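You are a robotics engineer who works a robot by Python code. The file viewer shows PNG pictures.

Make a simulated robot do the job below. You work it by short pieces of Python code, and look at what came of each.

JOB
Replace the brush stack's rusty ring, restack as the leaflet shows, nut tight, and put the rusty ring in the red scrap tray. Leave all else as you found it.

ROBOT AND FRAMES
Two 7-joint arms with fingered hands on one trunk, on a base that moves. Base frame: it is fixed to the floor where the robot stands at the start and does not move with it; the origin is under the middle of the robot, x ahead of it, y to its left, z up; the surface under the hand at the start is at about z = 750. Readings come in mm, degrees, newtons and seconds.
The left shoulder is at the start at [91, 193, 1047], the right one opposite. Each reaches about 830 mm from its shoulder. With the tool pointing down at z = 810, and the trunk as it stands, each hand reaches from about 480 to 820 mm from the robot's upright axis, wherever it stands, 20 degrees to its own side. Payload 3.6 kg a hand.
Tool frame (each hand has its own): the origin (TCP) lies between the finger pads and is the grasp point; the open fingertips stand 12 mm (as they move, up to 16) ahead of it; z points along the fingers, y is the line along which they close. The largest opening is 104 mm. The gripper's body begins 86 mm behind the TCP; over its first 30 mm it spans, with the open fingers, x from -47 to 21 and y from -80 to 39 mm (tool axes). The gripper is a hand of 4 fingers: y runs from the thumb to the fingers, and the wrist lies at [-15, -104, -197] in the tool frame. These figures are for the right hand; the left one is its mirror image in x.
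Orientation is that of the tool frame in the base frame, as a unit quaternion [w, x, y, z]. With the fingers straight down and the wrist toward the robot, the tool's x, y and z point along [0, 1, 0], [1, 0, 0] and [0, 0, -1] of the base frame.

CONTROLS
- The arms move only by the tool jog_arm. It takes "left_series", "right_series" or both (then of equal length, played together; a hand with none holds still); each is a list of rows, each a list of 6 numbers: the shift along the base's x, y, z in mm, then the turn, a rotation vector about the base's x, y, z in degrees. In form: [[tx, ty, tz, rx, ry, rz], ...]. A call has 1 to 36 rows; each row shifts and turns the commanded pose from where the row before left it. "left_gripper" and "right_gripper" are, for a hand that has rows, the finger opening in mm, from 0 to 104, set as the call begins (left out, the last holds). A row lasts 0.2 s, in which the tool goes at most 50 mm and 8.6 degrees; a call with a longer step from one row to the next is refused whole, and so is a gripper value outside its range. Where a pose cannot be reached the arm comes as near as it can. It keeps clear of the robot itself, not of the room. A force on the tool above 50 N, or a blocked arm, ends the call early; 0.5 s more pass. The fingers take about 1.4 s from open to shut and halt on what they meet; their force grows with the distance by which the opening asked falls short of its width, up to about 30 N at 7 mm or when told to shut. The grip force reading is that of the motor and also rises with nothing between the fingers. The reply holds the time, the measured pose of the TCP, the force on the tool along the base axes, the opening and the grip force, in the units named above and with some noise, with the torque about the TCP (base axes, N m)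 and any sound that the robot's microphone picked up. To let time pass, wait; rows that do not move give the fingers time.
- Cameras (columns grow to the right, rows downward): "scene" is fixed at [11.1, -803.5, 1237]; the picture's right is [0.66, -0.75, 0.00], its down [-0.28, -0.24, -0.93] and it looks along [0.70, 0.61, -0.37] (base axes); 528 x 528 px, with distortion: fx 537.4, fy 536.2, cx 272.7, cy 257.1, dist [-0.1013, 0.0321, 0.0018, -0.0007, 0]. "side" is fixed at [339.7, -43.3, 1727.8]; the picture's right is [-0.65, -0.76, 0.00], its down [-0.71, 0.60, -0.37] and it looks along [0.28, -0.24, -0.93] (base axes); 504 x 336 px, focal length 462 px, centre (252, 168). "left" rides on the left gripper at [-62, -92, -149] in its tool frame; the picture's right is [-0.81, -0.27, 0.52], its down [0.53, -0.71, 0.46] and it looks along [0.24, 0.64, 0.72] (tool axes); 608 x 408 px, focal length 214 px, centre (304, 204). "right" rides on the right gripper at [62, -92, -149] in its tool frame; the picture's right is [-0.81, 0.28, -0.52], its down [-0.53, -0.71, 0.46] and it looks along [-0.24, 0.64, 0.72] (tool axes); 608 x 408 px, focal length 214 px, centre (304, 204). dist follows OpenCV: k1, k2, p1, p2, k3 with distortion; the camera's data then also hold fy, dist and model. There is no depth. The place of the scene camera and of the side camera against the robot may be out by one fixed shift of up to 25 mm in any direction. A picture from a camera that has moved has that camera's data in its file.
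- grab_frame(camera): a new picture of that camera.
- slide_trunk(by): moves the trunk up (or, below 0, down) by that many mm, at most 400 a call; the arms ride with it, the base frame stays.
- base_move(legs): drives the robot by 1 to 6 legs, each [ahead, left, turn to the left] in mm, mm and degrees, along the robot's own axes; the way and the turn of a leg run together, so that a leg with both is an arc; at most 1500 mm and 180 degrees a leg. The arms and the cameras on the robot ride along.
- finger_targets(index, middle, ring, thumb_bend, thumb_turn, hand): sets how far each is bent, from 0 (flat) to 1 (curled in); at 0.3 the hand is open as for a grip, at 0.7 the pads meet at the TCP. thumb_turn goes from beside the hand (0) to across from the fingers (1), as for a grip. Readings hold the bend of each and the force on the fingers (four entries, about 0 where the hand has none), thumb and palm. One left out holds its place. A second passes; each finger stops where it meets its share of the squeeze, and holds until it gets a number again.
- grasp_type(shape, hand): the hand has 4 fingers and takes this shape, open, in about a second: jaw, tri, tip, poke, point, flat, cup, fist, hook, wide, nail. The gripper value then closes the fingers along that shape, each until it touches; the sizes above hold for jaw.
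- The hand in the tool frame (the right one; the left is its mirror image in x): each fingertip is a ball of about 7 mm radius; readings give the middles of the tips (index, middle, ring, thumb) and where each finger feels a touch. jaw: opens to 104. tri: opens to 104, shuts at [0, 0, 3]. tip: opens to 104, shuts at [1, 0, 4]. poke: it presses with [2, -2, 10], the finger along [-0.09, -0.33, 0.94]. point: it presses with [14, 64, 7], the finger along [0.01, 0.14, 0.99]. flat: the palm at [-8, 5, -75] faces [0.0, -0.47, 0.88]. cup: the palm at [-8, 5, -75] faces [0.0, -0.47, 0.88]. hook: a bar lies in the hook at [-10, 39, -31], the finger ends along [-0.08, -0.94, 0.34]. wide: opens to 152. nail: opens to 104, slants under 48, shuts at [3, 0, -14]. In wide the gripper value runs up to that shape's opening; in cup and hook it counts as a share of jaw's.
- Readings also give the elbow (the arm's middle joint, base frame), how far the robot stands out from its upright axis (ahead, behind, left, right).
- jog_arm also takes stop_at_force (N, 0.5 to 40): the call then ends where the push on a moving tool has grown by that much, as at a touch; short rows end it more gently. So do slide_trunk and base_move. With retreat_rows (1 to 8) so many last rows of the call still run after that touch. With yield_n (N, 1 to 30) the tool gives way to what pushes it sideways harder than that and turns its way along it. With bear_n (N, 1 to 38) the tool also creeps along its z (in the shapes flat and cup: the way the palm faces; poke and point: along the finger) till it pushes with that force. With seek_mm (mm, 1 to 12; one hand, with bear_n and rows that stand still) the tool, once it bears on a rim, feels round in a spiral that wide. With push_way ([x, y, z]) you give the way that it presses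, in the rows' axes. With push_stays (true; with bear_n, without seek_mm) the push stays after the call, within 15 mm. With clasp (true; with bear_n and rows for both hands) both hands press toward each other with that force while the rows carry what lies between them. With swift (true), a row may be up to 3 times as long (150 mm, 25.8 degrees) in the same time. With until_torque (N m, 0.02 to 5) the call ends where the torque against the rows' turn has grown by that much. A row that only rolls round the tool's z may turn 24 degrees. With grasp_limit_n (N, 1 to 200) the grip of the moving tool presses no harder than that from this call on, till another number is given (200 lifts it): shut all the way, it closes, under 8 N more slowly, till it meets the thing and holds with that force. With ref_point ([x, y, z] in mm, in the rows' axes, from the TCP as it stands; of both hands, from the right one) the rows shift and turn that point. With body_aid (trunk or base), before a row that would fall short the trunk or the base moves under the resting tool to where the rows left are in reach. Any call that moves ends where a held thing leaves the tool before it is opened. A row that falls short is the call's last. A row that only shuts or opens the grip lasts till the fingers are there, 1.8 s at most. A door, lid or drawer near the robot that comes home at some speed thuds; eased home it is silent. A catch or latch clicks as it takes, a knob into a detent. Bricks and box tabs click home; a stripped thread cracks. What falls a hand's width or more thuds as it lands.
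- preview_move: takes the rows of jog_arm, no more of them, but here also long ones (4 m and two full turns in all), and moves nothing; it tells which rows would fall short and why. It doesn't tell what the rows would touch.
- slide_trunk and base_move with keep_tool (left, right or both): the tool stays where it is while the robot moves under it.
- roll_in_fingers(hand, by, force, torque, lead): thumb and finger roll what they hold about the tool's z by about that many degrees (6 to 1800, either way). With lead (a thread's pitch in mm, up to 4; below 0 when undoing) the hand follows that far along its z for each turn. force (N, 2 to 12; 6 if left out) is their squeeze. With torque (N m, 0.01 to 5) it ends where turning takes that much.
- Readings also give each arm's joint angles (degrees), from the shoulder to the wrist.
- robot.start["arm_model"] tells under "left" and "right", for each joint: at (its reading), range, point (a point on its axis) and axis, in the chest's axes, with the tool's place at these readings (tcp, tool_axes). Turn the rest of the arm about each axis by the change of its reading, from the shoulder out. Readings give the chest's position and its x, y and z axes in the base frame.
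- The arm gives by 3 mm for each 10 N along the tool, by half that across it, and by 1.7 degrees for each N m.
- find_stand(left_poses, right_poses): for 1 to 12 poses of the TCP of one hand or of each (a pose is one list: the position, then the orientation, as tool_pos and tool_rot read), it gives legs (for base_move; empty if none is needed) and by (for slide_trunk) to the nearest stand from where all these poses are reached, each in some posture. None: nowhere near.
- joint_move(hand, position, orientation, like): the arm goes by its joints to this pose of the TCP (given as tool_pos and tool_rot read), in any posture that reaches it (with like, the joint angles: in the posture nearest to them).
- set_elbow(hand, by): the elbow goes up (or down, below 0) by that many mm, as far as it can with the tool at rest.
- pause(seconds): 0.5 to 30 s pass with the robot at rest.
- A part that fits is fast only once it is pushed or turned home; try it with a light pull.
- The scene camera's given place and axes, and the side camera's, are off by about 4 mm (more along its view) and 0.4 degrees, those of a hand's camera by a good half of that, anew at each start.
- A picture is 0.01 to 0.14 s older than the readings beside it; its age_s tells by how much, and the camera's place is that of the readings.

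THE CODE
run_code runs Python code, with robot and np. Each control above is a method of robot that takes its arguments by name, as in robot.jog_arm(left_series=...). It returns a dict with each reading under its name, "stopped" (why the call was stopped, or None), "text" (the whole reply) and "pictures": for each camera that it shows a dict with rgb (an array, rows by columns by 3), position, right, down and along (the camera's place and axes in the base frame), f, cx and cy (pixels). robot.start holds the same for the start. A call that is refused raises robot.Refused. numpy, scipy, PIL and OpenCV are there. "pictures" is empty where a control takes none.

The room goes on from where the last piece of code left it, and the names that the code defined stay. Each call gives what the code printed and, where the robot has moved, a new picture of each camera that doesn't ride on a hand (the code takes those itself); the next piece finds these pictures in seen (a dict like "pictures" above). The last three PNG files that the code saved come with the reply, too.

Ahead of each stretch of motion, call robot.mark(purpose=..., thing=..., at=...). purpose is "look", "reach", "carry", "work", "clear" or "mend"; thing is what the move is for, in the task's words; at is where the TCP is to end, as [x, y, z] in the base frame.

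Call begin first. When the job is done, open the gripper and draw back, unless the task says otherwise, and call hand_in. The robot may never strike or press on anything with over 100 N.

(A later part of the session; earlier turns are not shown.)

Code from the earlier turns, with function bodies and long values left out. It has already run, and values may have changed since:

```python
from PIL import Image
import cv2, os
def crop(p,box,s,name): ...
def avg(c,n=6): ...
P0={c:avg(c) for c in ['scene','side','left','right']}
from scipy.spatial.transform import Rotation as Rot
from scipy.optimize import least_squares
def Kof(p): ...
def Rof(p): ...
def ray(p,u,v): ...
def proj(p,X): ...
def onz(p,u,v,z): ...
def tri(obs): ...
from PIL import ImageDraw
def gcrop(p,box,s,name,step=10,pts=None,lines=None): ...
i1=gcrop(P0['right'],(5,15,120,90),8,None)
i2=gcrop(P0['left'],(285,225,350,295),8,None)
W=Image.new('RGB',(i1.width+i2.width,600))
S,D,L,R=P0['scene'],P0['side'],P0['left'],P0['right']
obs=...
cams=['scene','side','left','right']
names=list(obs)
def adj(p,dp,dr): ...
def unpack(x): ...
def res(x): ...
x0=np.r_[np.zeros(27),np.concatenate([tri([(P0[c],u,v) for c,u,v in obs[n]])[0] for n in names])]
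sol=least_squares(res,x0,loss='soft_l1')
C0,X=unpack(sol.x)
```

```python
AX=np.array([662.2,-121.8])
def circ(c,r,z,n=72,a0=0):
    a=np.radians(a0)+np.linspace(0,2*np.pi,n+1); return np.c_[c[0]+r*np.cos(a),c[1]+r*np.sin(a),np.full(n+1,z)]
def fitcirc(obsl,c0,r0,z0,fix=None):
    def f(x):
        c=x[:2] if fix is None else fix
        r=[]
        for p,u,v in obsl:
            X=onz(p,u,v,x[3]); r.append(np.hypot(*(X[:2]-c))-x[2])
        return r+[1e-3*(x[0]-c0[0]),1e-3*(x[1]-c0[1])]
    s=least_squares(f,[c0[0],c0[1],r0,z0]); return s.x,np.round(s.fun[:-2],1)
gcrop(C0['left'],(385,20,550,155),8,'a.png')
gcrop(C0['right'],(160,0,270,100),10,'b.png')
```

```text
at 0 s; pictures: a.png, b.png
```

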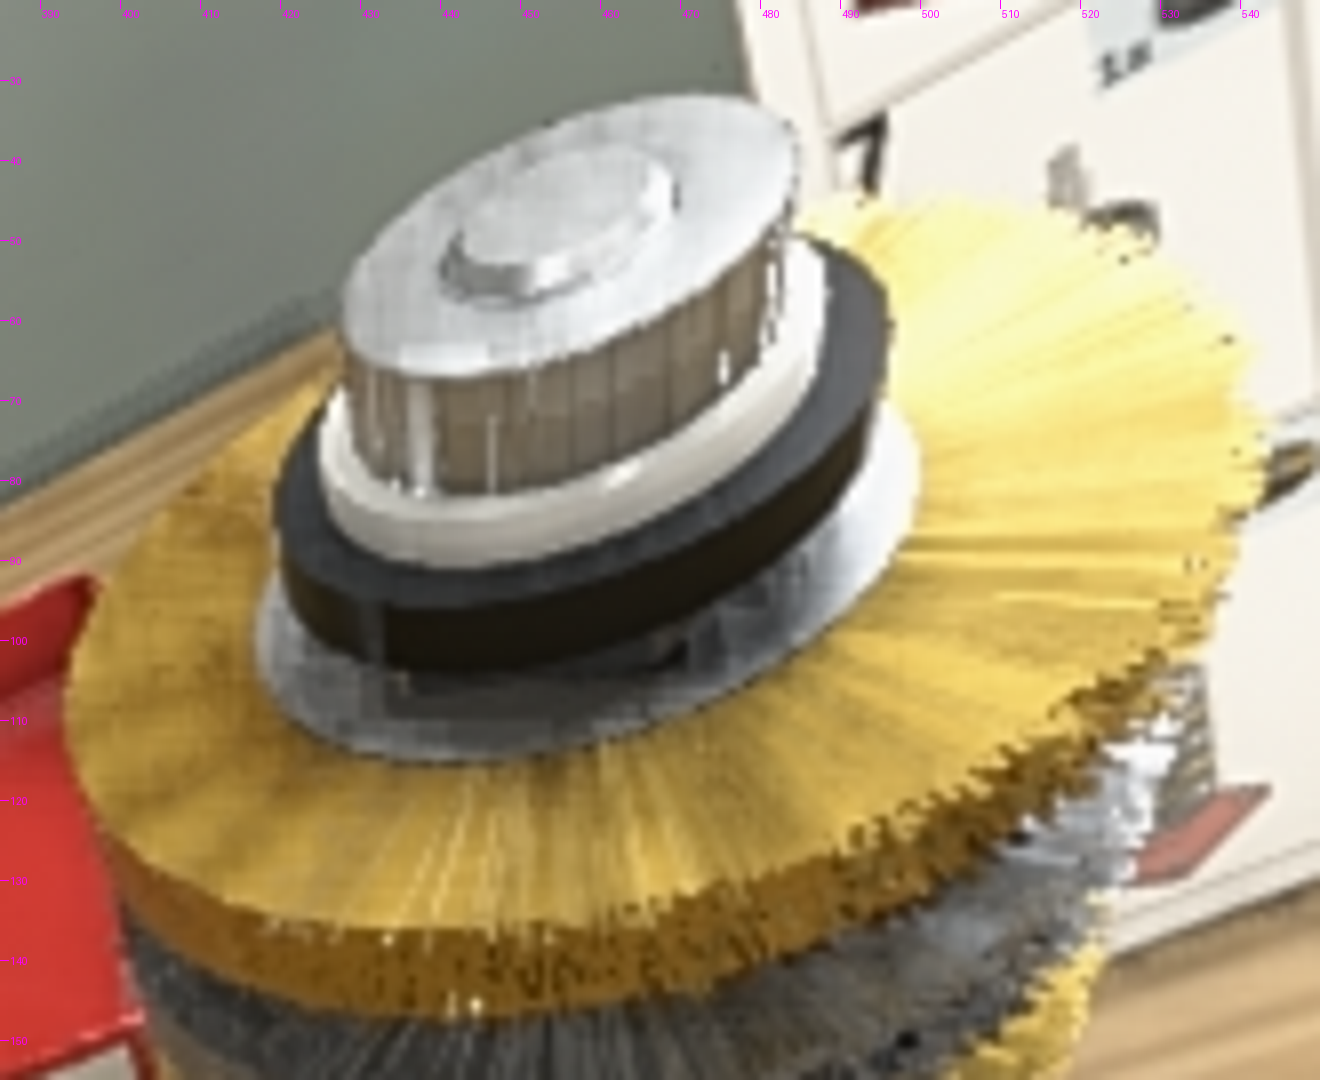

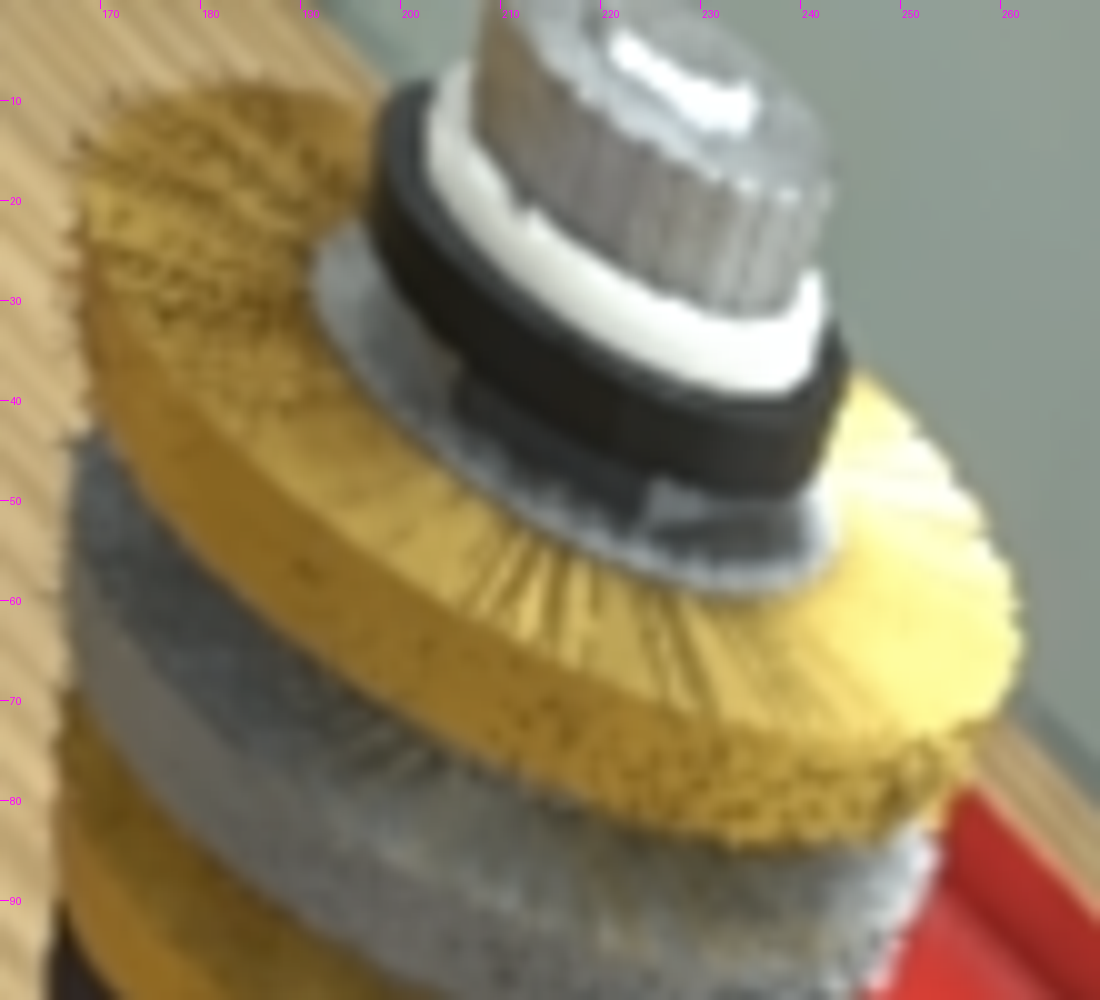

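```python
def PL(pts): return [(C0['left'],385+x/8,20+y/8) for x,y in pts]
def PR(pts): return [(C0['right'],160+x/10,y/10) for x,y in pts]
def PD(pts): return [(C0['side'],120+x/8,120+y/8) for x,y in pts]
E={
'nuttop':PL([(343,310),(370,362),(440,376),(530,363),(620,333),(700,290),(770,225),(798,160),(770,108),(700,94),(600,108),(500,150),(410,215),(360,270)])+PR([(510,10),(560,85),(640,145),(720,185),(790,200),(830,185)]),
'nutbot':PL([(360,455),(420,490),(500,493),(600,465),(680,425),(750,360)])+PR([(472,110),(520,195),(600,265),(680,305),(750,320),(795,300)]),
'washbot':PL([(330,505),(380,550),(470,568),(570,552),(680,500),(770,430),(815,360)])+PR([(428,170),(480,260),(560,325),(660,375),(750,395),(805,380)]),
'blacktop':PL([(273,510),(300,570),(380,603),(480,607),(600,575),(720,515),(820,435),(880,360),(888,310),(860,260)])+PR([(395,100),(390,170),(450,270),(560,360),(680,415),(780,425),(840,385)]),
'blackbot':PL([(285,600),(330,650),(420,672),(520,667),(640,630),(760,565),(850,480)])+PR([(372,240),(420,330),(520,410),(650,475),(760,497),(805,480)]),
'disc':PL([(255,630),(280,710),(350,750),(460,765),(580,748),(700,710),(820,625),(900,545),(920,480),(900,415)])+PR([(312,280),(340,360),(420,455),(520,530),(630,580),(730,598),(810,580),(835,540)]),
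'brasstop':PL([(65,700),(90,810),(160,880),(280,920),(450,928),(600,915),(800,860),(1000,755),(1150,655),(1245,500),(1245,380),(1170,280),(1050,215),(120,560),(220,460)])+PR([(85,190),(130,110),(240,82),(130,335),(230,465),(400,595),(560,685),(720,735),(860,745),(970,715),(1020,640),(975,500),(880,395)]),
'brassbot':PL([(130,900),(230,980),(350,1012),(480,1020),(650,995),(850,925),(1020,820)])+PR([(95,410),(170,525),(280,635),(450,750),(620,825),(780,852),(900,830)]),
}
for k,o in E.items(): print(k,*fitcirc(o,AX,25,1010))
```

```text
nuttop [ 675.7  -132.8    21.35 1022.49] [  0.9   0.3  -0.4  -1.1  -1.   -0.8  -0.9  -0.6   0.5   1.2   2.    1.7   0.7   0.8  16.6   6.3  -4.  -12.9 -10.3   1.3]
nutbot [ 661.96 -121.28   19.53 1020.19] [-0.   0.   0.5  0.3  0.4 -0.1 -0.3 -0.9  0.3 -0.  -0.3  0.2]
washbot [ 661.77 -121.38   22.84 1013.27] [ 0.  -0.6  0.1  0.3 -0.5 -0.5  0.2  0.1  0.6  0.5 -0.4 -0.6  0.6]
blacktop [ 661.97 -121.33   28.53 1012.93] [ 0.3  0.2 -0.   0.3 -0.6 -1.3 -1.3  0.1  0.7  1.2  0.5 -1.   0.8  1.7  0.6 -1.5 -0.8]
blackbot [ 661.75 -120.69   28.33 1004.07] [ 0.2  0.2  0.   0.2 -0.2 -0.1  0.6 -0.9  0.5  0.1 -0.3 -0.  -0.2]
disc [ 661.64 -121.4    33.07  993.96] [ 0.4  0.2 -0.2 -0.1 -0.3  0.3 -1.   0.1  0.3  0.5  0.1 -0.6  0.1  1.   0.5 -0.6 -0.8  0. ]
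brasstop [ 661.73 -122.43   58.99  993.86] [-0.7 -0.1  0.7  0.2 -0.5  0.1  0.2 -0.6  0.8 -0.3 -1.2 -1.6 -0.5 -1.  -2.7 -1.  -0.4  0.7 -0.4  1.3  1.3  1.9  0.2 -1.6 -1.4  0.8  3.4  2.3]
brassbot [ 662.48 -121.74   56.88  976.09] [-0.4  0.2  0.2  0.5  0.3  0.1 -0.   0.1 -0.8 -0.6 -0.1  0.5 -0.  -0.1]
at 0 s; pictures: none, as the robot has not moved
```

```python
AX=np.array([661.8,-121.3])
def hexp(c,af,z,a0): return circ(c,af/np.sqrt(3),z,6,a0)
# spare ring hub
def PR2(pts): return [(C0['right'],5+x/8,15+y/8) for x,y in pts]
def PL2(pts): return [(C0['left'],285+(x-920)/8,225+y/8) for x,y in pts]
for nm,o in [('outer R',PR2([(325,160),(478,163),(593,237),(586,306),(450,306),(320,230)])),('inner R',PR2([(378,196),(467,195),(537,238),(532,272),(445,269),(378,229)])),('outer L',PL2([(1155,172),(1208,197),(1207,297),(1145,341),(1080,305)])),('inner L',PL2([(1142,202),(1180,222),(1179,279),(1138,305),(1103,283),(1104,227)]))]:
    Q=np.array([onz(p,u,v,777.5) for p,u,v in o]); c=np.array([697.8,165.9]) if len(o)<6 else Q[:,:2].mean(0)
    print(nm,c,np.hypot(*(Q[:,:2]-c).T),np.degrees(np.arctan2(*(Q[:,:2]-c).T[::-1]))%60)
lines=[]
for k in range(6):
    for z in (994-37*k,977-37*k): lines.append(proj(C0['scene'],circ(AX,58,z)[28:62]))
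gcrop(C0['scene'],(160,160,290,320),7,'a.png',lines=lines)
AM=robot.start['arm_model']
def FK(h,q,chest_p,chest_R):
    m=AM[h]; Rr=np.eye(3); t=np.zeros(3); pts=[]
    for i in range(7):
        a=np.array(m['axis'][i]);a=a/np.linalg.norm(a);p=np.array(m['point'][i])
        pts.append(Rr@p+t)
        Ri=Rot.from_rotvec(a*np.radians(q[i]-m['at'][i])).as_matrix()
        t=t+Rr@(p-Ri@p); Rr=Rr@Ri
    tcp=Rr@np.array(m['tcp'])+t; Rt=Rr@np.array(m['tool_axes']).T
    return chest_R@tcp+chest_p, chest_R@Rt, np.array(pts)@chest_R.T+chest_p
CP=np.array(robot.start['chest position']);CR=np.array(robot.start['chest axes']).T
for h in ['left','right']: print(FK(h,robot.start[h+'_joint angles'],CP,CR))
```

```text
outer R [698.11 164.83] [25.08 27.28 24.05 24.91 26.11 23.84] [39.36 37.1  39.38 35.7  38.77 39.36]
inner R [697.48 165.18] [13.67 14.66 13.9  13.91 13.68 13.24] [46.06 36.6  35.71 41.24 34.79 36.47]
outer L [697.8 165.9] [21.86 24.01 25.33 24.54 22.18] [26.81 38.49 32.61 43.88 43.8 ]
inner L [697.03 165.72] [14.08 13.77 14.54 14.1  13.45 14.59] [38.19 38.53 32.59 36.53 39.63 32.32]
(array([ 578.46,   69.88, 1023.83]), array([[-0.,  1., -0.],
       [ 1.,  0.,  0.],
       [ 0., -0., -1.]]), array([[  91.98,  124.2 , 1046.29],
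       [  91.98,  192.2 , 1046.29],
       [ 178.78,  225.3 , 1034.86],
       [ 391.28,  283.08, 1027.59],
       [ 437.09,  224.46, 1089.22],
       [ 474.35,   84.68, 1221.34],
       [ 507.3 ,   84.73, 1177.34]]))
(array([ 445.94, -320.77, 1010.68]), array([[-0.,  1., -0.],
       [ 1.,  0.,  0.],
       [ 0., -0., -1.]]), array([[  91.98, -125.  , 1046.29],
       [  91.98, -193.  , 1046.29],
       [  80.46, -274.08, 1091.65],
       [  81.44, -462.61, 1205.56],
       [ 173.57, -435.95, 1217.43],
       [ 341.63, -335.76, 1207.96],
       [ 374.64, -335.76, 1164.01]]))
at 0 s; pictures: a.png
```

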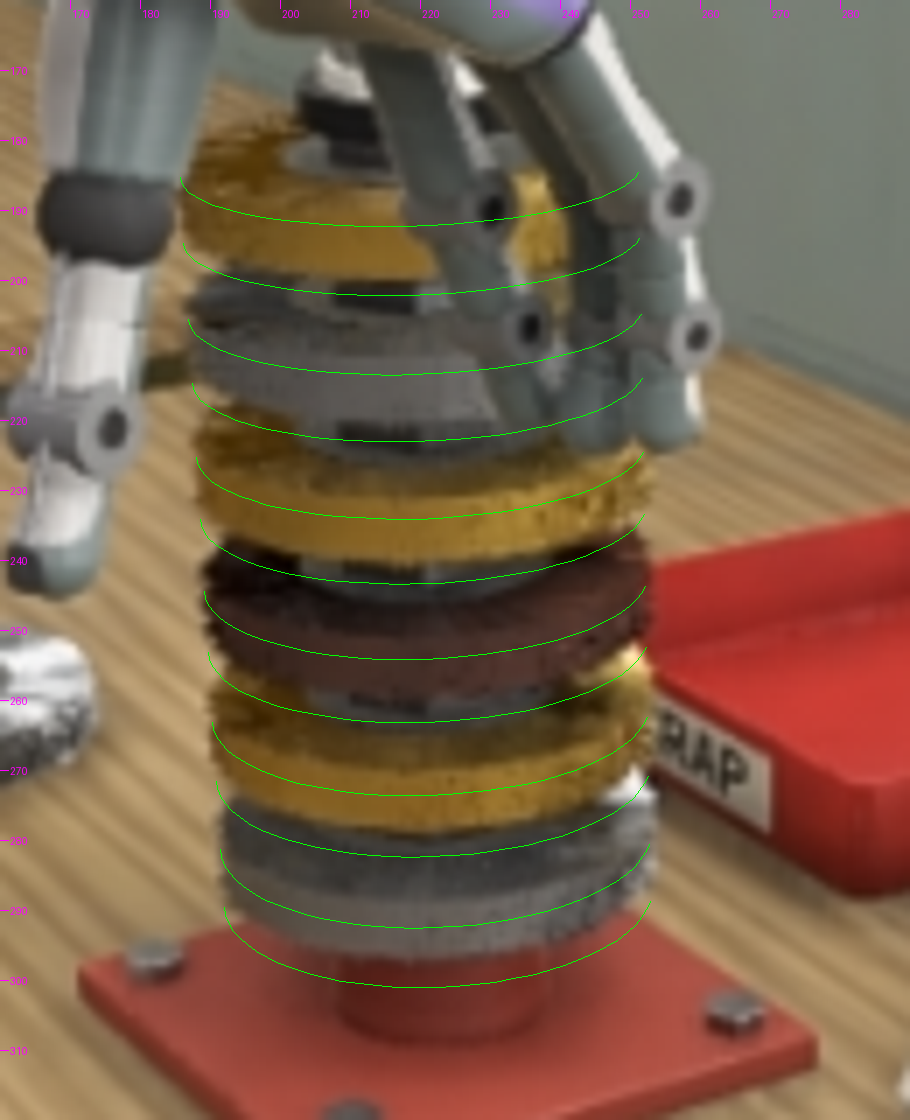

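```python
print([ (onz(C0['right'],u,v,994)[:2]-AX) for u,v in [(205.5,43),(224.5,53)]], [(onz(C0['left'],u,v,994)[:2]-AX) for u,v in [(433,109.5),(471,103.5)]])
for p,u,v in [(C0['right'],205.5,43),(C0['right'],224.5,53),(C0['left'],433,109.5),(C0['left'],471,103.5)]:
    d=onz(p,u,v,994)[:2]-AX; print(np.hypot(*d),np.degrees(np.arctan2(d[1],d[0]))%60)
R0=np.array([[0,1,0],[1,0,0],[0,0,-1.]])
def ori(h,yaw,tilt=0,pitch=0):
    s=1 if h=='right' else -1
    return (Rot.from_euler('z',yaw,degrees=True)*Rot.from_euler('y',pitch,degrees=True)*Rot.from_euler('x',s*tilt,degrees=True)).as_matrix()@R0
def quat(Rm):
    x,y,z,w=Rot.from_matrix(Rm).as_quat(); return [float(w),float(x),float(y),float(z)]
def q2R(q): return Rot.from_quat([q[1],q[2],q[3],q[0]]).as_matrix()
def IK(h,pos,Rm,q0,cp=None,cr=None,w=0.02):
    cp=CP if cp is None else cp; cr=CR if cr is None else cr
    rg=np.array(AM[h]['range']); mid=rg.mean(1); half=(rg[:,1]-rg[:,0])/2
    def f(q):
        p,Rt,_=FK(h,q,cp,cr)
        return np.r_[p-pos,3*np.degrees(Rot.from_matrix(Rt@Rm.T).as_rotvec()),3*((q-mid)/half)**4]
    s=least_squares(f,np.clip(q0,rg[:,0]+.1,rg[:,1]-.1),bounds=(rg[:,0],rg[:,1]))
    return s.x,np.linalg.norm(s.fun[:6]),FK(h,s.x,cp,cr)[2]
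QR=np.array(robot.start['right_joint angles']);QL=np.array(robot.start['left_joint angles'])
for h,q0 in [('right',QR),('left',QL)]:
  for tilt in (0,38):
    for z in (1070,900):
      for yaw in (-90,-60,-30,0,30,60,90):
        q,e,pts=IK(h,np.r_[AX,z],ori(h,yaw,tilt),q0)
        print(h,tilt,z,yaw,np.round(q),round(e,1),np.round(pts[3]))
```

```text
[array([-23.66,   4.86]), array([-14.46, -16.45])] [array([-6.07, 26.38]), array([-26.47,   4.18])]
24.150342988335456 48.39426987121627
21.899971770452385 48.690517641397804
27.072505918435887 42.962504308715566
26.80262840883631 51.03048462191268
right 0 1070 -90 [ -29.  147.   90.   85.   79. -106.  131.] 104.0 [ 343. -338. 1164.]
right 0 1070 -60 [-29. 147.  90.  87.  72. -99. 105.] 72.0 [ 343. -338. 1164.]
right 0 1070 -30 [-29. 147.  90.  85.  72. -89.  79.] 39.2 [ 343. -338. 1164.]
right 0 1070 0 [-29. 147.  90.  79.  81. -78.  47.] 13.9 [ 343. -338. 1165.]
right 0 1070 30 [-30. 147.  90.  69.  99. -71.   9.] 5.7 [ 345. -338. 1161.]
right 0 1070 60 [-32. 147.  90.  61. 119. -72. -29.] 18.8 [ 348. -338. 1153.]
right 0 1070 90 [-33. 147.  90.  56. 131. -79. -60.] 46.6 [ 351. -338. 1146.]
right 0 900 -90 [ -48.  147.   90.   88.   70. -101.  138.] 84.6 [ 367. -338. 1080.]
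right 0 900 -60 [-48. 147.  90.  92.  60. -95. 113.] 54.1 [ 368. -338. 1076.]
right 0 900 -30 [-49. 147.  90.  91.  58. -86.  88.] 20.9 [ 368. -338. 1075.]
right 0 900 0 [-40. 145.  78.  88.  70. -66.  60.] 0.1 [ 358. -346. 1107.]
right 0 900 30 [-40. 142.  76.  83.  92. -51.  17.] 0.1 [ 349. -362. 1106.]
right 0 900 60 [-44. 146.  81.  67. 118. -58. -34.] 0.1 [ 362. -346. 1090.]
right 0 900 90 [-50. 147.  90.  59. 125. -72. -67.] 24.4 [ 368. -338. 1070.]
right 38 1070 -90 [ -32.  147.   90.   99.   59. -104.  153.] 51.9 [ 349. -338. 1150.]
right 38 1070 -60 [-28. 147.  84.  96.  63. -89. 133.] 0.2 [ 341. -339. 1169.]
right 38 1070 -30 [-25. 136.  80.  96.  76. -61. 101.] 0.0 [ 307. -389. 1163.]
right 38 1070 0 [-29. 135.  82.  79. 110. -52.  47.] 0.0 [ 313. -392. 1145.]
right 38 1070 30 [-37. 147.  90.  48. 135. -73.  -0.] 5.5 [ 357. -338. 1128.]
right 38 1070 60 [-39. 147.  90.  46. 144. -81. -23.] 57.7 [ 359. -338. 1121.]
right 38 1070 90 [-38. 147.  90.  48. 145. -89. -43.] 110.8 [ 359. -338. 1123.]
right 38 900 -90 [ -54.  147.   90.  103.   43. -102.  162.] 42.4 [ 369. -338. 1048.]
right 38 900 -60 [-45. 144.  78. 105.  44. -84. 148.] 0.1 [ 360. -351. 1084.]
right 38 900 -30 [-38. 134.  68. 105.  51. -49. 122.] 0.0 [ 320. -400. 1102.]
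right 38 900 0 [-38. 133.  65.  89. 104. -27.  49.] 0.0 [ 316. -405. 1101.]
right 38 900 30 [-52. 143.  85.  58. 137. -58. -11.] 0.1 [ 357. -360. 1055.]
right 38 900 60 [-54. 147.  90.  48. 140. -74. -34.] 43.4 [ 369. -338. 1047.]
right 38 900 90 [-53. 147.  90.  51. 138. -83. -53.] 94.7 [ 369. -338. 1055.]
left 0 1070 -90 [144. -13. -63.  11. 103. -84. -58.] 34.6 [ 370.   95. 1153.]
left 0 1070 -60 [146. -15. -66.  13.  95. -79. -29.] 6.7 [ 365.   85. 1158.]
left 0 1070 -30 [144.  -9. -71.  35.  78. -78.  16.] 0.1 [ 377.  117. 1152.]
left 0 1070 0 [148. -16. -79.  30.  70. -85.  45.] 0.3 [ 360.   78. 1162.]
left 0 1070 30 [151. -23. -90.  23.  71. -92.  71.] 18.0 [ 342.   43. 1164.]
left 0 1070 60 [ 150.  -23.  -90.   25.   70. -102.   98.] 49.9 [ 342.   43. 1162.]
left 0 1070 90 [ 150.  -23.  -90.   24.   75. -110.  125.] 82.6 [ 343.   43. 1161.]
left 0 900 -90 [128. -14. -67.  12. 102. -78. -66.] 12.4 [ 387.   89. 1071.]
left 0 900 -60 [124.  -1. -74.  46.  87. -65. -16.] 0.0 [ 404.  160. 1049.]
left 0 900 -30 [125.   1. -78.  60.  65. -68.  30.] 0.0 [ 405.  170. 1049.]
left 0 900 0 [129.  -5. -85.  57.  58. -79.  64.] 0.0 [ 399.  135. 1069.]
left 0 900 30 [132. -20. -90.  34.  59. -89.  83.] 0.3 [ 373.   57. 1077.]
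left 0 900 60 [132. -23. -90.  30.  59. -99. 108.] 30.2 [ 366.   43. 1075.]
left 0 900 90 [ 132.  -23.  -90.   27.   67. -105.  133.] 61.9 [ 366.   43. 1078.]
left 38 1070 -90 [138.  -9. -58.  11. 114. -91. -38.] 97.1 [ 386.  119. 1128.]
left 38 1070 -60 [138.  -9. -52.  11. 106. -83. -18.] 43.7 [ 387.  123. 1127.]
left 38 1070 -30 [134.  -0. -58.  35.  97. -72.  18.] 0.1 [ 398.  166. 1106.]
left 38 1070 0 [130.   9. -62.  69.  67. -70.  71.] 0.0 [ 402.  217. 1083.]
left 38 1070 30 [136.   5. -73.  75.  52. -84. 110.] 0.0 [ 398.  191. 1114.]
left 38 1070 60 [146. -10. -86.  59.  56. -98. 135.] 0.1 [ 375.  111. 1155.]
left 38 1070 90 [ 147.  -23.  -90.   38.   57. -108.  149.] 25.5 [ 348.   43. 1148.]
left 38 900 -90 [124. -10. -62.  11. 110. -86. -49.] 81.9 [ 394.  110. 1054.]
left 38 900 -60 [122.  -9. -55.  11. 104. -77. -29.] 30.0 [ 396.  118. 1046.]
left 38 900 -30 [114.   7. -62.  52.  91. -59.  17.] 0.0 [401. 205. 996.]
left 38 900 0 [111.  14. -68.  79.  53. -57.  77.] 0.0 [394. 242. 982.]
left 38 900 30 [113.   8. -74.  85.  31. -80. 116.] 0.0 [400. 205. 988.]
left 38 900 60 [122.  -7. -85.  70.  33. -98. 144.] 0.1 [ 398.  127. 1029.]
left 38 900 90 [ 126.  -23.  -90.   42.   42. -106.  159.] 14.7 [ 368.   43. 1047.]
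at 0 s; pictures: none, as the robot has not moved
```

```python
for tilt in (0,38):
    for z in (1070,900):
      for yaw in (-90,-60,-30,0,30,60,90):
        q,e,pts=IK('right',np.r_[AX,z],ori('right',yaw,tilt),QL)
        print(tilt,z,yaw,np.round(q),round(e,1),np.round(pts[3]))
def pose(p,Rm): return [float(v) for v in p]+quat(Rm)
r=robot.find_stand(right_poses=[pose(np.r_[AX,1070],ori('right',0)),pose(np.r_[AX,890],ori('right',0,38)),pose([520,-350,760],ori('right',0,38))],left_poses=[pose(np.r_[AX,1070],ori('left',0,38)),pose(np.r_[AX,890],ori('left',0,38)),pose([905,-50,785],ori('left',0,38)),pose([698,166,775],ori('left',0,38))])
print(r['text'])
r=robot.preview_move(right_series=[[0,0,60,0,0,0],[217,198,0,0,0,0]]);print(r['text'])
r=robot.preview_move(left_series=[[0,0,50,0,0,0],[84,-191,0,0,0,0],[0,0,0,-38,0,0],[0,0,-180,0,0,0]]);print(r['text'])
r=robot.preview_move(left_series=[[0,0,0,-38,0,0],[327,-120,-230,0,0,0]]);print(r['text'])
```

```text
0 1070 -90 [ 150.  -11. -113.   12.   83. -115.   98.] 12.7 [ 370. -105. 1160.]
0 1070 -60 [ 155.    6. -105.   48.   81. -106.   91.] 0.0 [ 368. -200. 1195.]
0 1070 -30 [150.  20. -89.  67.  71. -98.  72.] 0.0 [ 368. -272. 1173.]
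0 1070 0 [142.  27. -75.  73.  71. -90.  43.] 0.0 [ 367. -312. 1137.]
0 1070 30 [138.  29. -67.  66.  83. -85.   8.] 0.0 [ 369. -320. 1119.]
0 1070 60 [139.  23. -66.  46. 100. -89. -32.] 0.0 [ 378. -290. 1129.]
0 1070 90 [ 144.    8.  -66.   12.  105. -103.  -74.] 14.8 [ 384. -212. 1159.]
0 900 -90 [ 139.   -0. -116.   40.   88. -106.  122.] 0.1 [ 398. -164. 1108.]
0 900 -60 [ 141.   14. -107.   68.   74.  -97.  110.] 0.0 [ 392. -242. 1120.]
0 900 -30 [134.  26. -94.  83.  61. -89.  87.] 0.0 [ 381. -306. 1089.]
0 900 0 [125.  35. -80.  88.  59. -78.  54.] 0.0 [ 365. -347. 1048.]
0 900 30 [118.  37. -69.  83.  73. -70.  14.] 0.0 [ 357. -358. 1024.]
0 900 60 [118.  32. -66.  67.  94. -74. -29.] 0.0 [ 369. -338. 1024.]
0 900 90 [125.  20. -71.  37. 110. -90. -72.] 0.0 [ 395. -273. 1052.]
38 1070 -90 [ 155.   16. -103.   79.   69. -107.  154.] 0.1 [ 363. -253. 1192.]
38 1070 -60 [143.  33. -83.  95.  55. -97. 129.] 0.0 [ 356. -338. 1134.]
38 1070 -30 [130.  41. -65.  96.  61. -80.  94.] 0.0 [ 341. -380. 1079.]
38 1070 0 [125.  40. -55.  79.  84. -73.  50.] 0.0 [ 346. -375. 1059.]
38 1070 30 [131.  27. -55.  43. 106. -86.   4.] 0.0 [ 378. -313. 1091.]
38 1070 60 [ 138.   13.  -55.   11.  108. -102.  -31.] 38.2 [ 390. -240. 1132.]
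38 1070 90 [ 140.   11.  -68.   11.  118. -111.  -52.] 86.5 [ 390. -223. 1137.]
38 900 -90 [  82.  -14.  -18.   89.  -48. -109.   98.] 0.1 [ 329. -111.  859.]
38 900 -60 [  77.   -0.  -17.  105.  -18. -102.   80.] 0.1 [ 320. -183.  832.]
38 900 -30 [105.  45. -63. 105.  42. -69. 100.] 0.0 [ 320. -396.  975.]
38 900 0 [102.  45. -55.  89.  76. -56.  49.] 0.0 [ 317. -396.  969.]
38 900 30 [108.  32. -50.  57. 101. -74.  -1.] 0.0 [ 361. -340.  981.]
38 900 60 [123.  13. -53.  11. 104. -96. -43.] 22.7 [ 402. -238. 1048.]
38 900 90 [ 126.    9.  -69.   11.  112. -105.  -64.] 67.6 [ 404. -217. 1059.]
legs: [[225.0, -75.0, 0.0]]
by: 0.0
right hand would fall short: row 2 (row 2: joint 2 at its end (1 is at the shoulder); short by 26.0 mm and 0.0 degrees; another posture of the arm reaches the last pose; with body_aid the robot looks for a place from which the rows are in reach)
right fingertips at the last pose, as now bent (base frame): [[720.0, -117.0, 1068.0], [721.0, -134.0, 1067.0], [721.0, -151.0, 1071.0], [603.0, -123.0, 1069.0]]
every row is in reach
left fingertips at the last pose, as now bent (base frame): [[720.0, -127.0, 896.0], [721.0, -115.0, 885.0], [722.0, -99.0, 878.0], [603.0, -122.0, 893.0]]
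left hand would fall short: row 2 (row 2: the arm is stretched; short by 141.0 mm and 0.0 degrees; no clear posture reaches the last pose from here; it does with the base 200.0 mm ahead and 0.0 to the left; with body_aid the robot looks for a place from which the rows are in reach)
left fingertips at the last pose, as now bent (base frame): [[963.0, -56.0, 796.0], [964.0, -44.0, 785.0], [965.0, -28.0, 778.0], [846.0, -51.0, 793.0]]
at 0 s; pictures: scene, side
```

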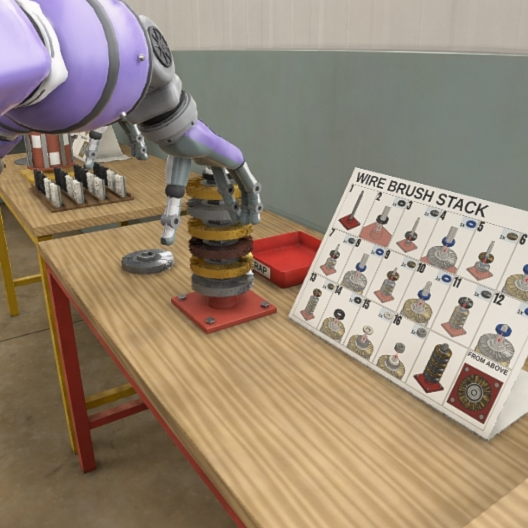

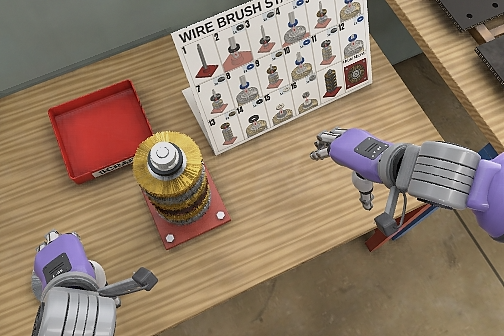

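```python
for tgt,yaw in [(np.r_[AX,1085],0),(np.r_[AX+[-20,-20],1100],0)]:
    q1,e,pts=IK('right',tgt,ori('right',yaw),QL); print(q1,e)
    for s in np.linspace(0,1,11):
        p,Rt,pts=FK('right',QR+(q1-QR)*s,CP,CR)
        print(round(s,1),np.round(p),np.round(Rt[:,2],2),np.round(pts[3]), np.round(p+Rt@[0,60,10]))
```

```text
[143.75  26.27 -74.35  70.08  71.86 -90.75  41.39] 0.023685095841617917
0.0 [ 446. -321. 1011.] [-0.  0. -1.] [  81. -463. 1206.] [ 506. -321. 1001.]
0.1 [ 461. -359. 1015.] [ 0.06  0.13 -0.99] [  75. -486. 1156.] [ 521. -364. 1008.]
0.2 [ 479. -382. 1007.] [ 0.1   0.24 -0.96] [  86. -500. 1107.] [ 539. -391. 1001.]
0.3 [ 503. -387.  993.] [ 0.11  0.34 -0.93] [ 112. -505. 1065.] [ 563. -397.  986.]
0.4 [ 533. -373.  980.] [ 0.1   0.42 -0.9 ] [ 151. -500. 1033.] [ 593. -382.  971.]
0.5 [ 566. -343.  973.] [ 0.05  0.46 -0.88] [ 197. -487. 1016.] [ 626. -349.  962.]
0.6 [ 598. -301.  975.] [ 0.    0.46 -0.89] [ 246. -464. 1015.] [ 658. -304.  963.]
0.7 [ 625. -253.  988.] [-0.04  0.41 -0.91] [ 292. -433. 1030.] [ 685. -253.  975.]
0.8 [ 645. -204. 1011.] [-0.07  0.31 -0.95] [ 330. -396. 1059.] [ 704. -202.  997.]
0.9 [ 657. -159. 1043.] [-0.05  0.17 -0.98] [ 356. -353. 1099.] [ 717. -157. 1030.]
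1.0 [ 662. -121. 1085.] [ 0.  0. -1.] [ 367. -306. 1145.] [ 722. -121. 1075.]
[145.68  30.51 -74.15  74.69  74.19 -92.87  41.78] 0.027883425112551263
0.0 [ 446. -321. 1011.] [-0.  0. -1.] [  81. -463. 1206.] [ 506. -321. 1001.]
0.1 [ 458. -357. 1016.] [ 0.06  0.12 -0.99] [  74. -485. 1158.] [ 519. -362. 1009.]
0.2 [ 474. -379. 1010.] [ 0.1   0.23 -0.97] [  83. -499. 1111.] [ 534. -388. 1003.]
0.3 [ 495. -384.  998.] [ 0.11  0.33 -0.94] [ 107. -505. 1070.] [ 555. -394.  991.]
0.4 [ 523. -372.  987.] [ 0.09  0.4  -0.91] [ 144. -502. 1039.] [ 582. -380.  979.]
0.5 [ 553. -344.  983.] [ 0.05  0.44 -0.89] [ 188. -490. 1022.] [ 613. -350.  973.]
0.6 [ 583. -306.  988.] [ 0.01  0.44 -0.9 ] [ 235. -471. 1022.] [ 642. -309.  976.]
0.7 [ 608. -262. 1002.] [-0.04  0.4  -0.92] [ 280. -443. 1036.] [ 667. -261.  989.]
0.8 [ 627. -217. 1026.] [-0.06  0.3  -0.95] [ 317. -410. 1065.] [ 686. -215. 1013.]
0.9 [ 638. -176. 1059.] [-0.05  0.17 -0.98] [ 343. -371. 1105.] [ 698. -174. 1046.]
1.0 [ 642. -141. 1100.] [ 0.  0. -1.] [ 355. -327. 1151.] [ 702. -141. 1090.]
at 0 s; pictures: none, as the robot has not moved
```

```python
robot.mark(purpose='reach',thing='nut',at=[661.8,-121.3,1030])
r=robot.grasp_type(shape='tip',hand='right'); print(r['text'])
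p=avg('scene',3); gcrop(p,(120,80,300,270),6,'a.png')
p=avg('right',3); gcrop(p,(0,0,608,408),2,'b.png',step=40)
```

```text
clock: 0.9
left_tool_pos: [577.6, 70.2, 1024.5]
left_tool_rot: [0.001, 0.707, 0.707, 0.0]
left_force: [-0.1, 0.6, -0.8]
left_ft_torque: [0.0, -0.02, 0.02]
left_grip_width: 103.6
left_gripper_force: 0.1
left_shape: jaw
left_bend: [0.3, 0.3, 0.3, 0.3, 0.97]
left_finger forces: [0.1, 0.0, 0.0, 0.0, 0.0, 0.0]
left_fingertips: [[-5.9, 57.3, 3.3], [10.6, 58.8, 4.1], [28.6, 60.1, -0.4], [0.1, -58.5, 2.1]]
left_joint angles: [118.0, 20.7, -45.4, 99.1, 48.9, -115.2, 52.0]
left_elbow: [391.5, 283.5, 1026.1]
right_tool_pos: [444.5, -319.8, 1011.7]
right_tool_rot: [0.0, 0.707, 0.707, 0.0]
right_force: [-0.2, 0.7, 0.4]
right_ft_torque: [0.0, -0.03, 0.01]
right_grip_width: 103.2
right_gripper_force: 0.1
right_shape: tip
right_bend: [0.31, 0.9, 0.92, 0.3, 0.97]
right_finger forces: [0.0, 0.1, 0.1, 0.1, 0.1, 0.0]
right_fingertips: [[0.1, 57.1, 3.5], [-9.3, -3.4, -42.7], [-25.4, -6.5, -49.9], [0.9, -58.9, 1.6]]
right_joint angles: [49.8, 120.0, 2.2, 124.9, 102.2, -56.3, 37.9]
right_elbow: [78.3, -462.8, 1205.4]
trunk travel left (down, up): [-275.0, 261.0]
robot x, y, heading: [-3.1, 3.5, 0.1]
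stands out: [654.0, 288.0, 357.0, 541.0]
chest position: [75.7, -0.4, 1057.9]
chest axes: [[0.8142, 0.0, -0.5806], [0.0, 1.0, 0.0], [0.5806, 0.0, 0.8142]]
at 1 s; pictures: scene, side, a.png, b.png
```

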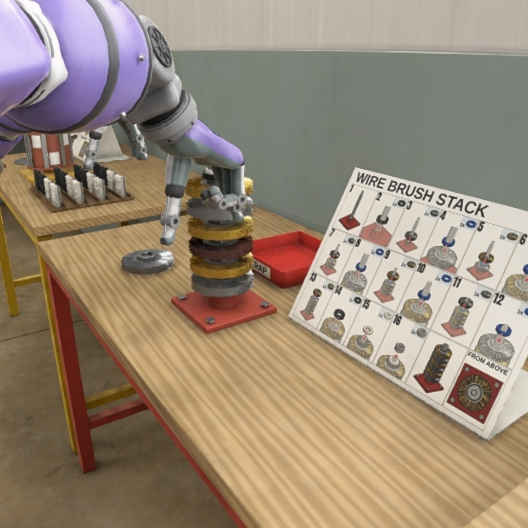

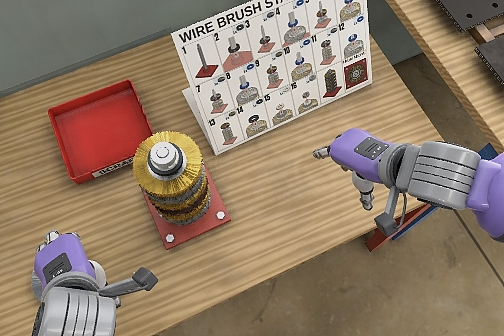

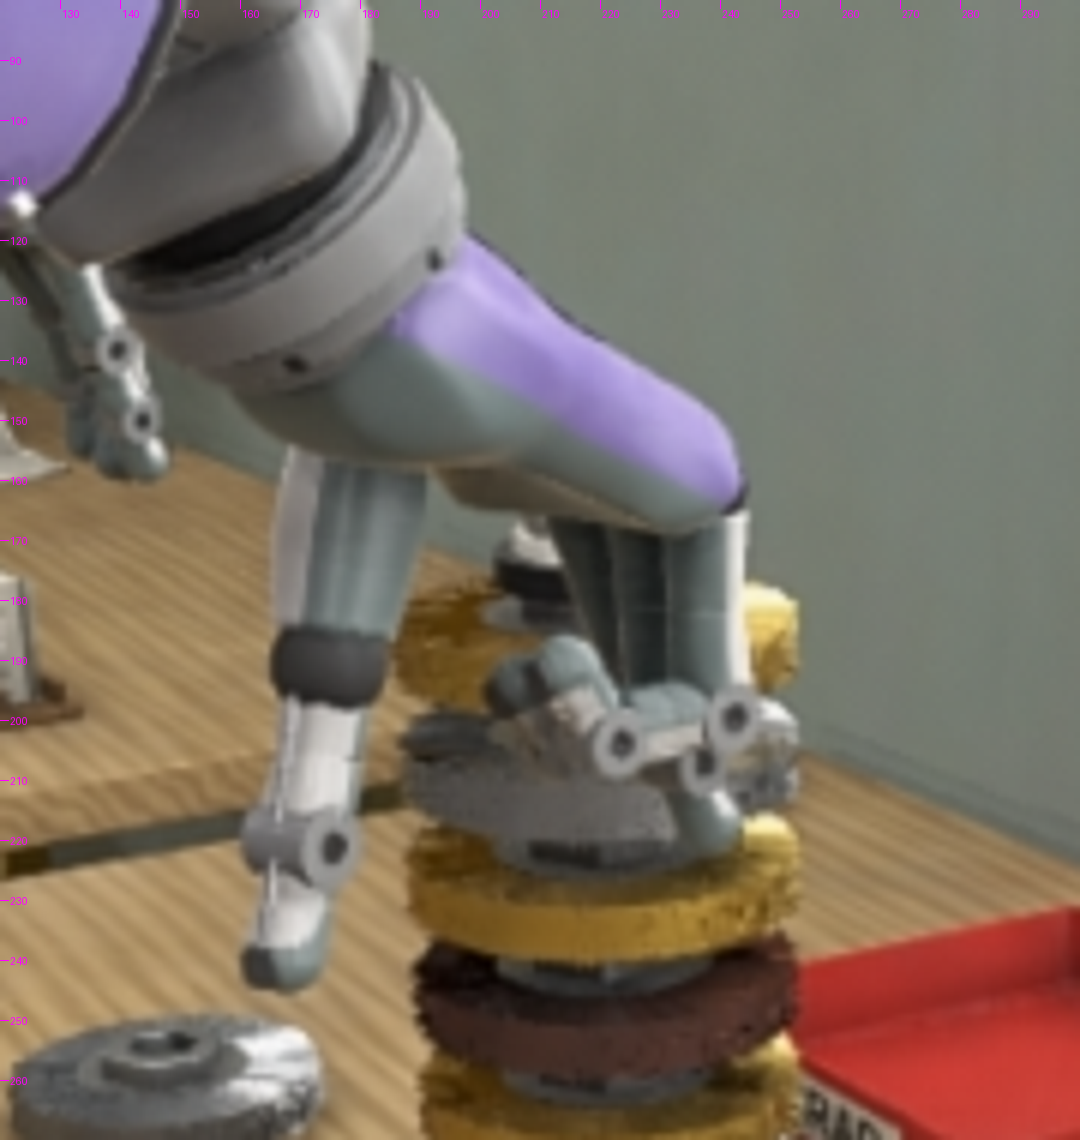

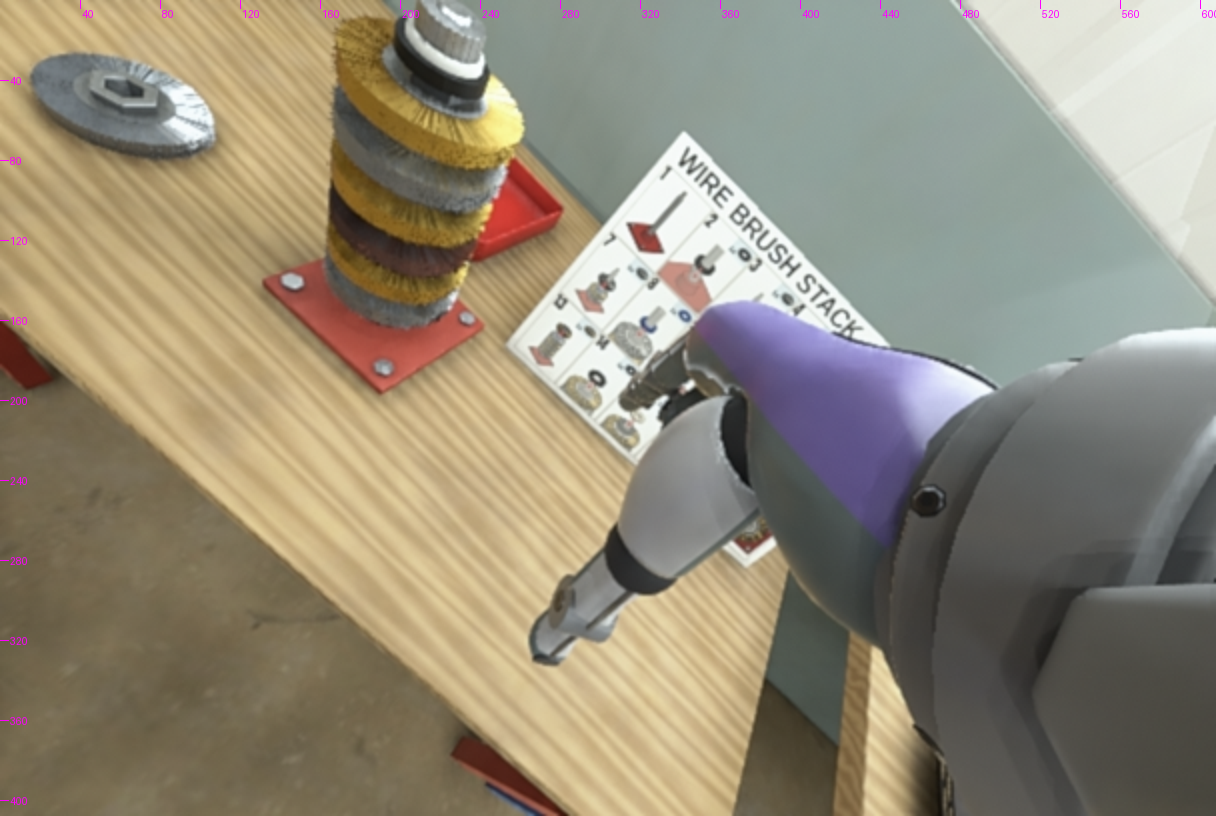

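```python
for nm,u,v in [('PIP',242.5,199.7),('DIP',223.5,203.7),('palm edge',232,169)]:
    d=ray(C0['scene'],u,v); o=C0['scene']['position']; X=o+d*((-319.8-37)-o[1])/d[1]
    print(nm,R0.T@(X-np.array([444.5,-319.8,1011.7])))
ST={}
def show(r,h='right'):
    ST['r']=r
    print('t',r['clock'],'stop',r['stopped'],'pos',r[h+'_tool_pos'],'F',r[h+'_force'],'T',r[h+'_ft_torque'],'w',r[h+'_grip_width'],'gf',r[h+'_gripper_force'],'ff',r[h+'_finger forces'])
    print('   q',r[h+'_joint angles'],'tips',r[h+'_fingertips'][0],r[h+'_fingertips'][3])
    extra=[l for l in r['text'].split('\n') if not l.startswith(('left_','right_','clock','trunk travel','robot x','stands out','chest '))]
    if extra: print('   ',extra)
tgt=np.array([610,-200,1090.])
q1,e,pts=IK('right',tgt,ori('right',0),QL); print(q1,e)
for s in np.linspace(0,1,11):
    p,Rt,pts=FK('right',QR+(q1-QR)*s,CP,CR); print(np.round(p),end=' ')
print()
r=robot.joint_move(hand='right',position=tgt.tolist(),orientation=quat(ori('right',0)),like=q1.tolist()); show(r); print(r['chest position'],r['chest axes'])
P1={c:avg(c,3) for c in ['left','right']}
gcrop(P1['right'],(0,0,608,408),2,'a.png',step=40,lines=[proj(P1['right'],circ(AX,20,1034)),proj(P1['right'],circ(AX,28.5,1013))])
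gcrop(P1['left'],(0,0,608,408),2,'b.png',step=40)
```

```text
PIP [-37.    33.84 -34.98]
DIP [-37.     1.56 -36.96]
palm edge [-37.    17.23 -75.96]
[144.68  42.42 -73.07  85.9   76.62 -93.64  41.12] 0.030458847033492262
[ 446. -321. 1011.] [ 453. -354. 1015.] [ 463. -375. 1011.] [ 479. -381. 1002.] [ 499. -374.  994.] [ 524. -355.  990.] [ 548. -327.  994.] [ 571. -294. 1006.] [ 590. -259. 1026.] [ 603. -227. 1054.] [ 610. -200. 1090.] 
t 4.2 stop None pos [610.6, -198.3, 1090.1] F [-0.2, 0.2, -0.1] T [0.03, -0.01, 0.01] w 104.0 gf 0.1 ff [0.1, 0.0, 0.0, 0.0, 0.0, 0.0]
   q [142.8, 41.7, -69.8, 85.5, 74.9, -95.4, 40.5] tips [-0.9, 58.3, 1.3] [-0.7, -59.9, 1.9]
[74.3, -0.1, 1056.6] [[0.8134, 0.0, -0.5816], [0.0, 1.0, 0.0001], [0.5816, -0.0001, 0.8134]]
at 4 s; pictures: scene, side, a.png, b.png
```

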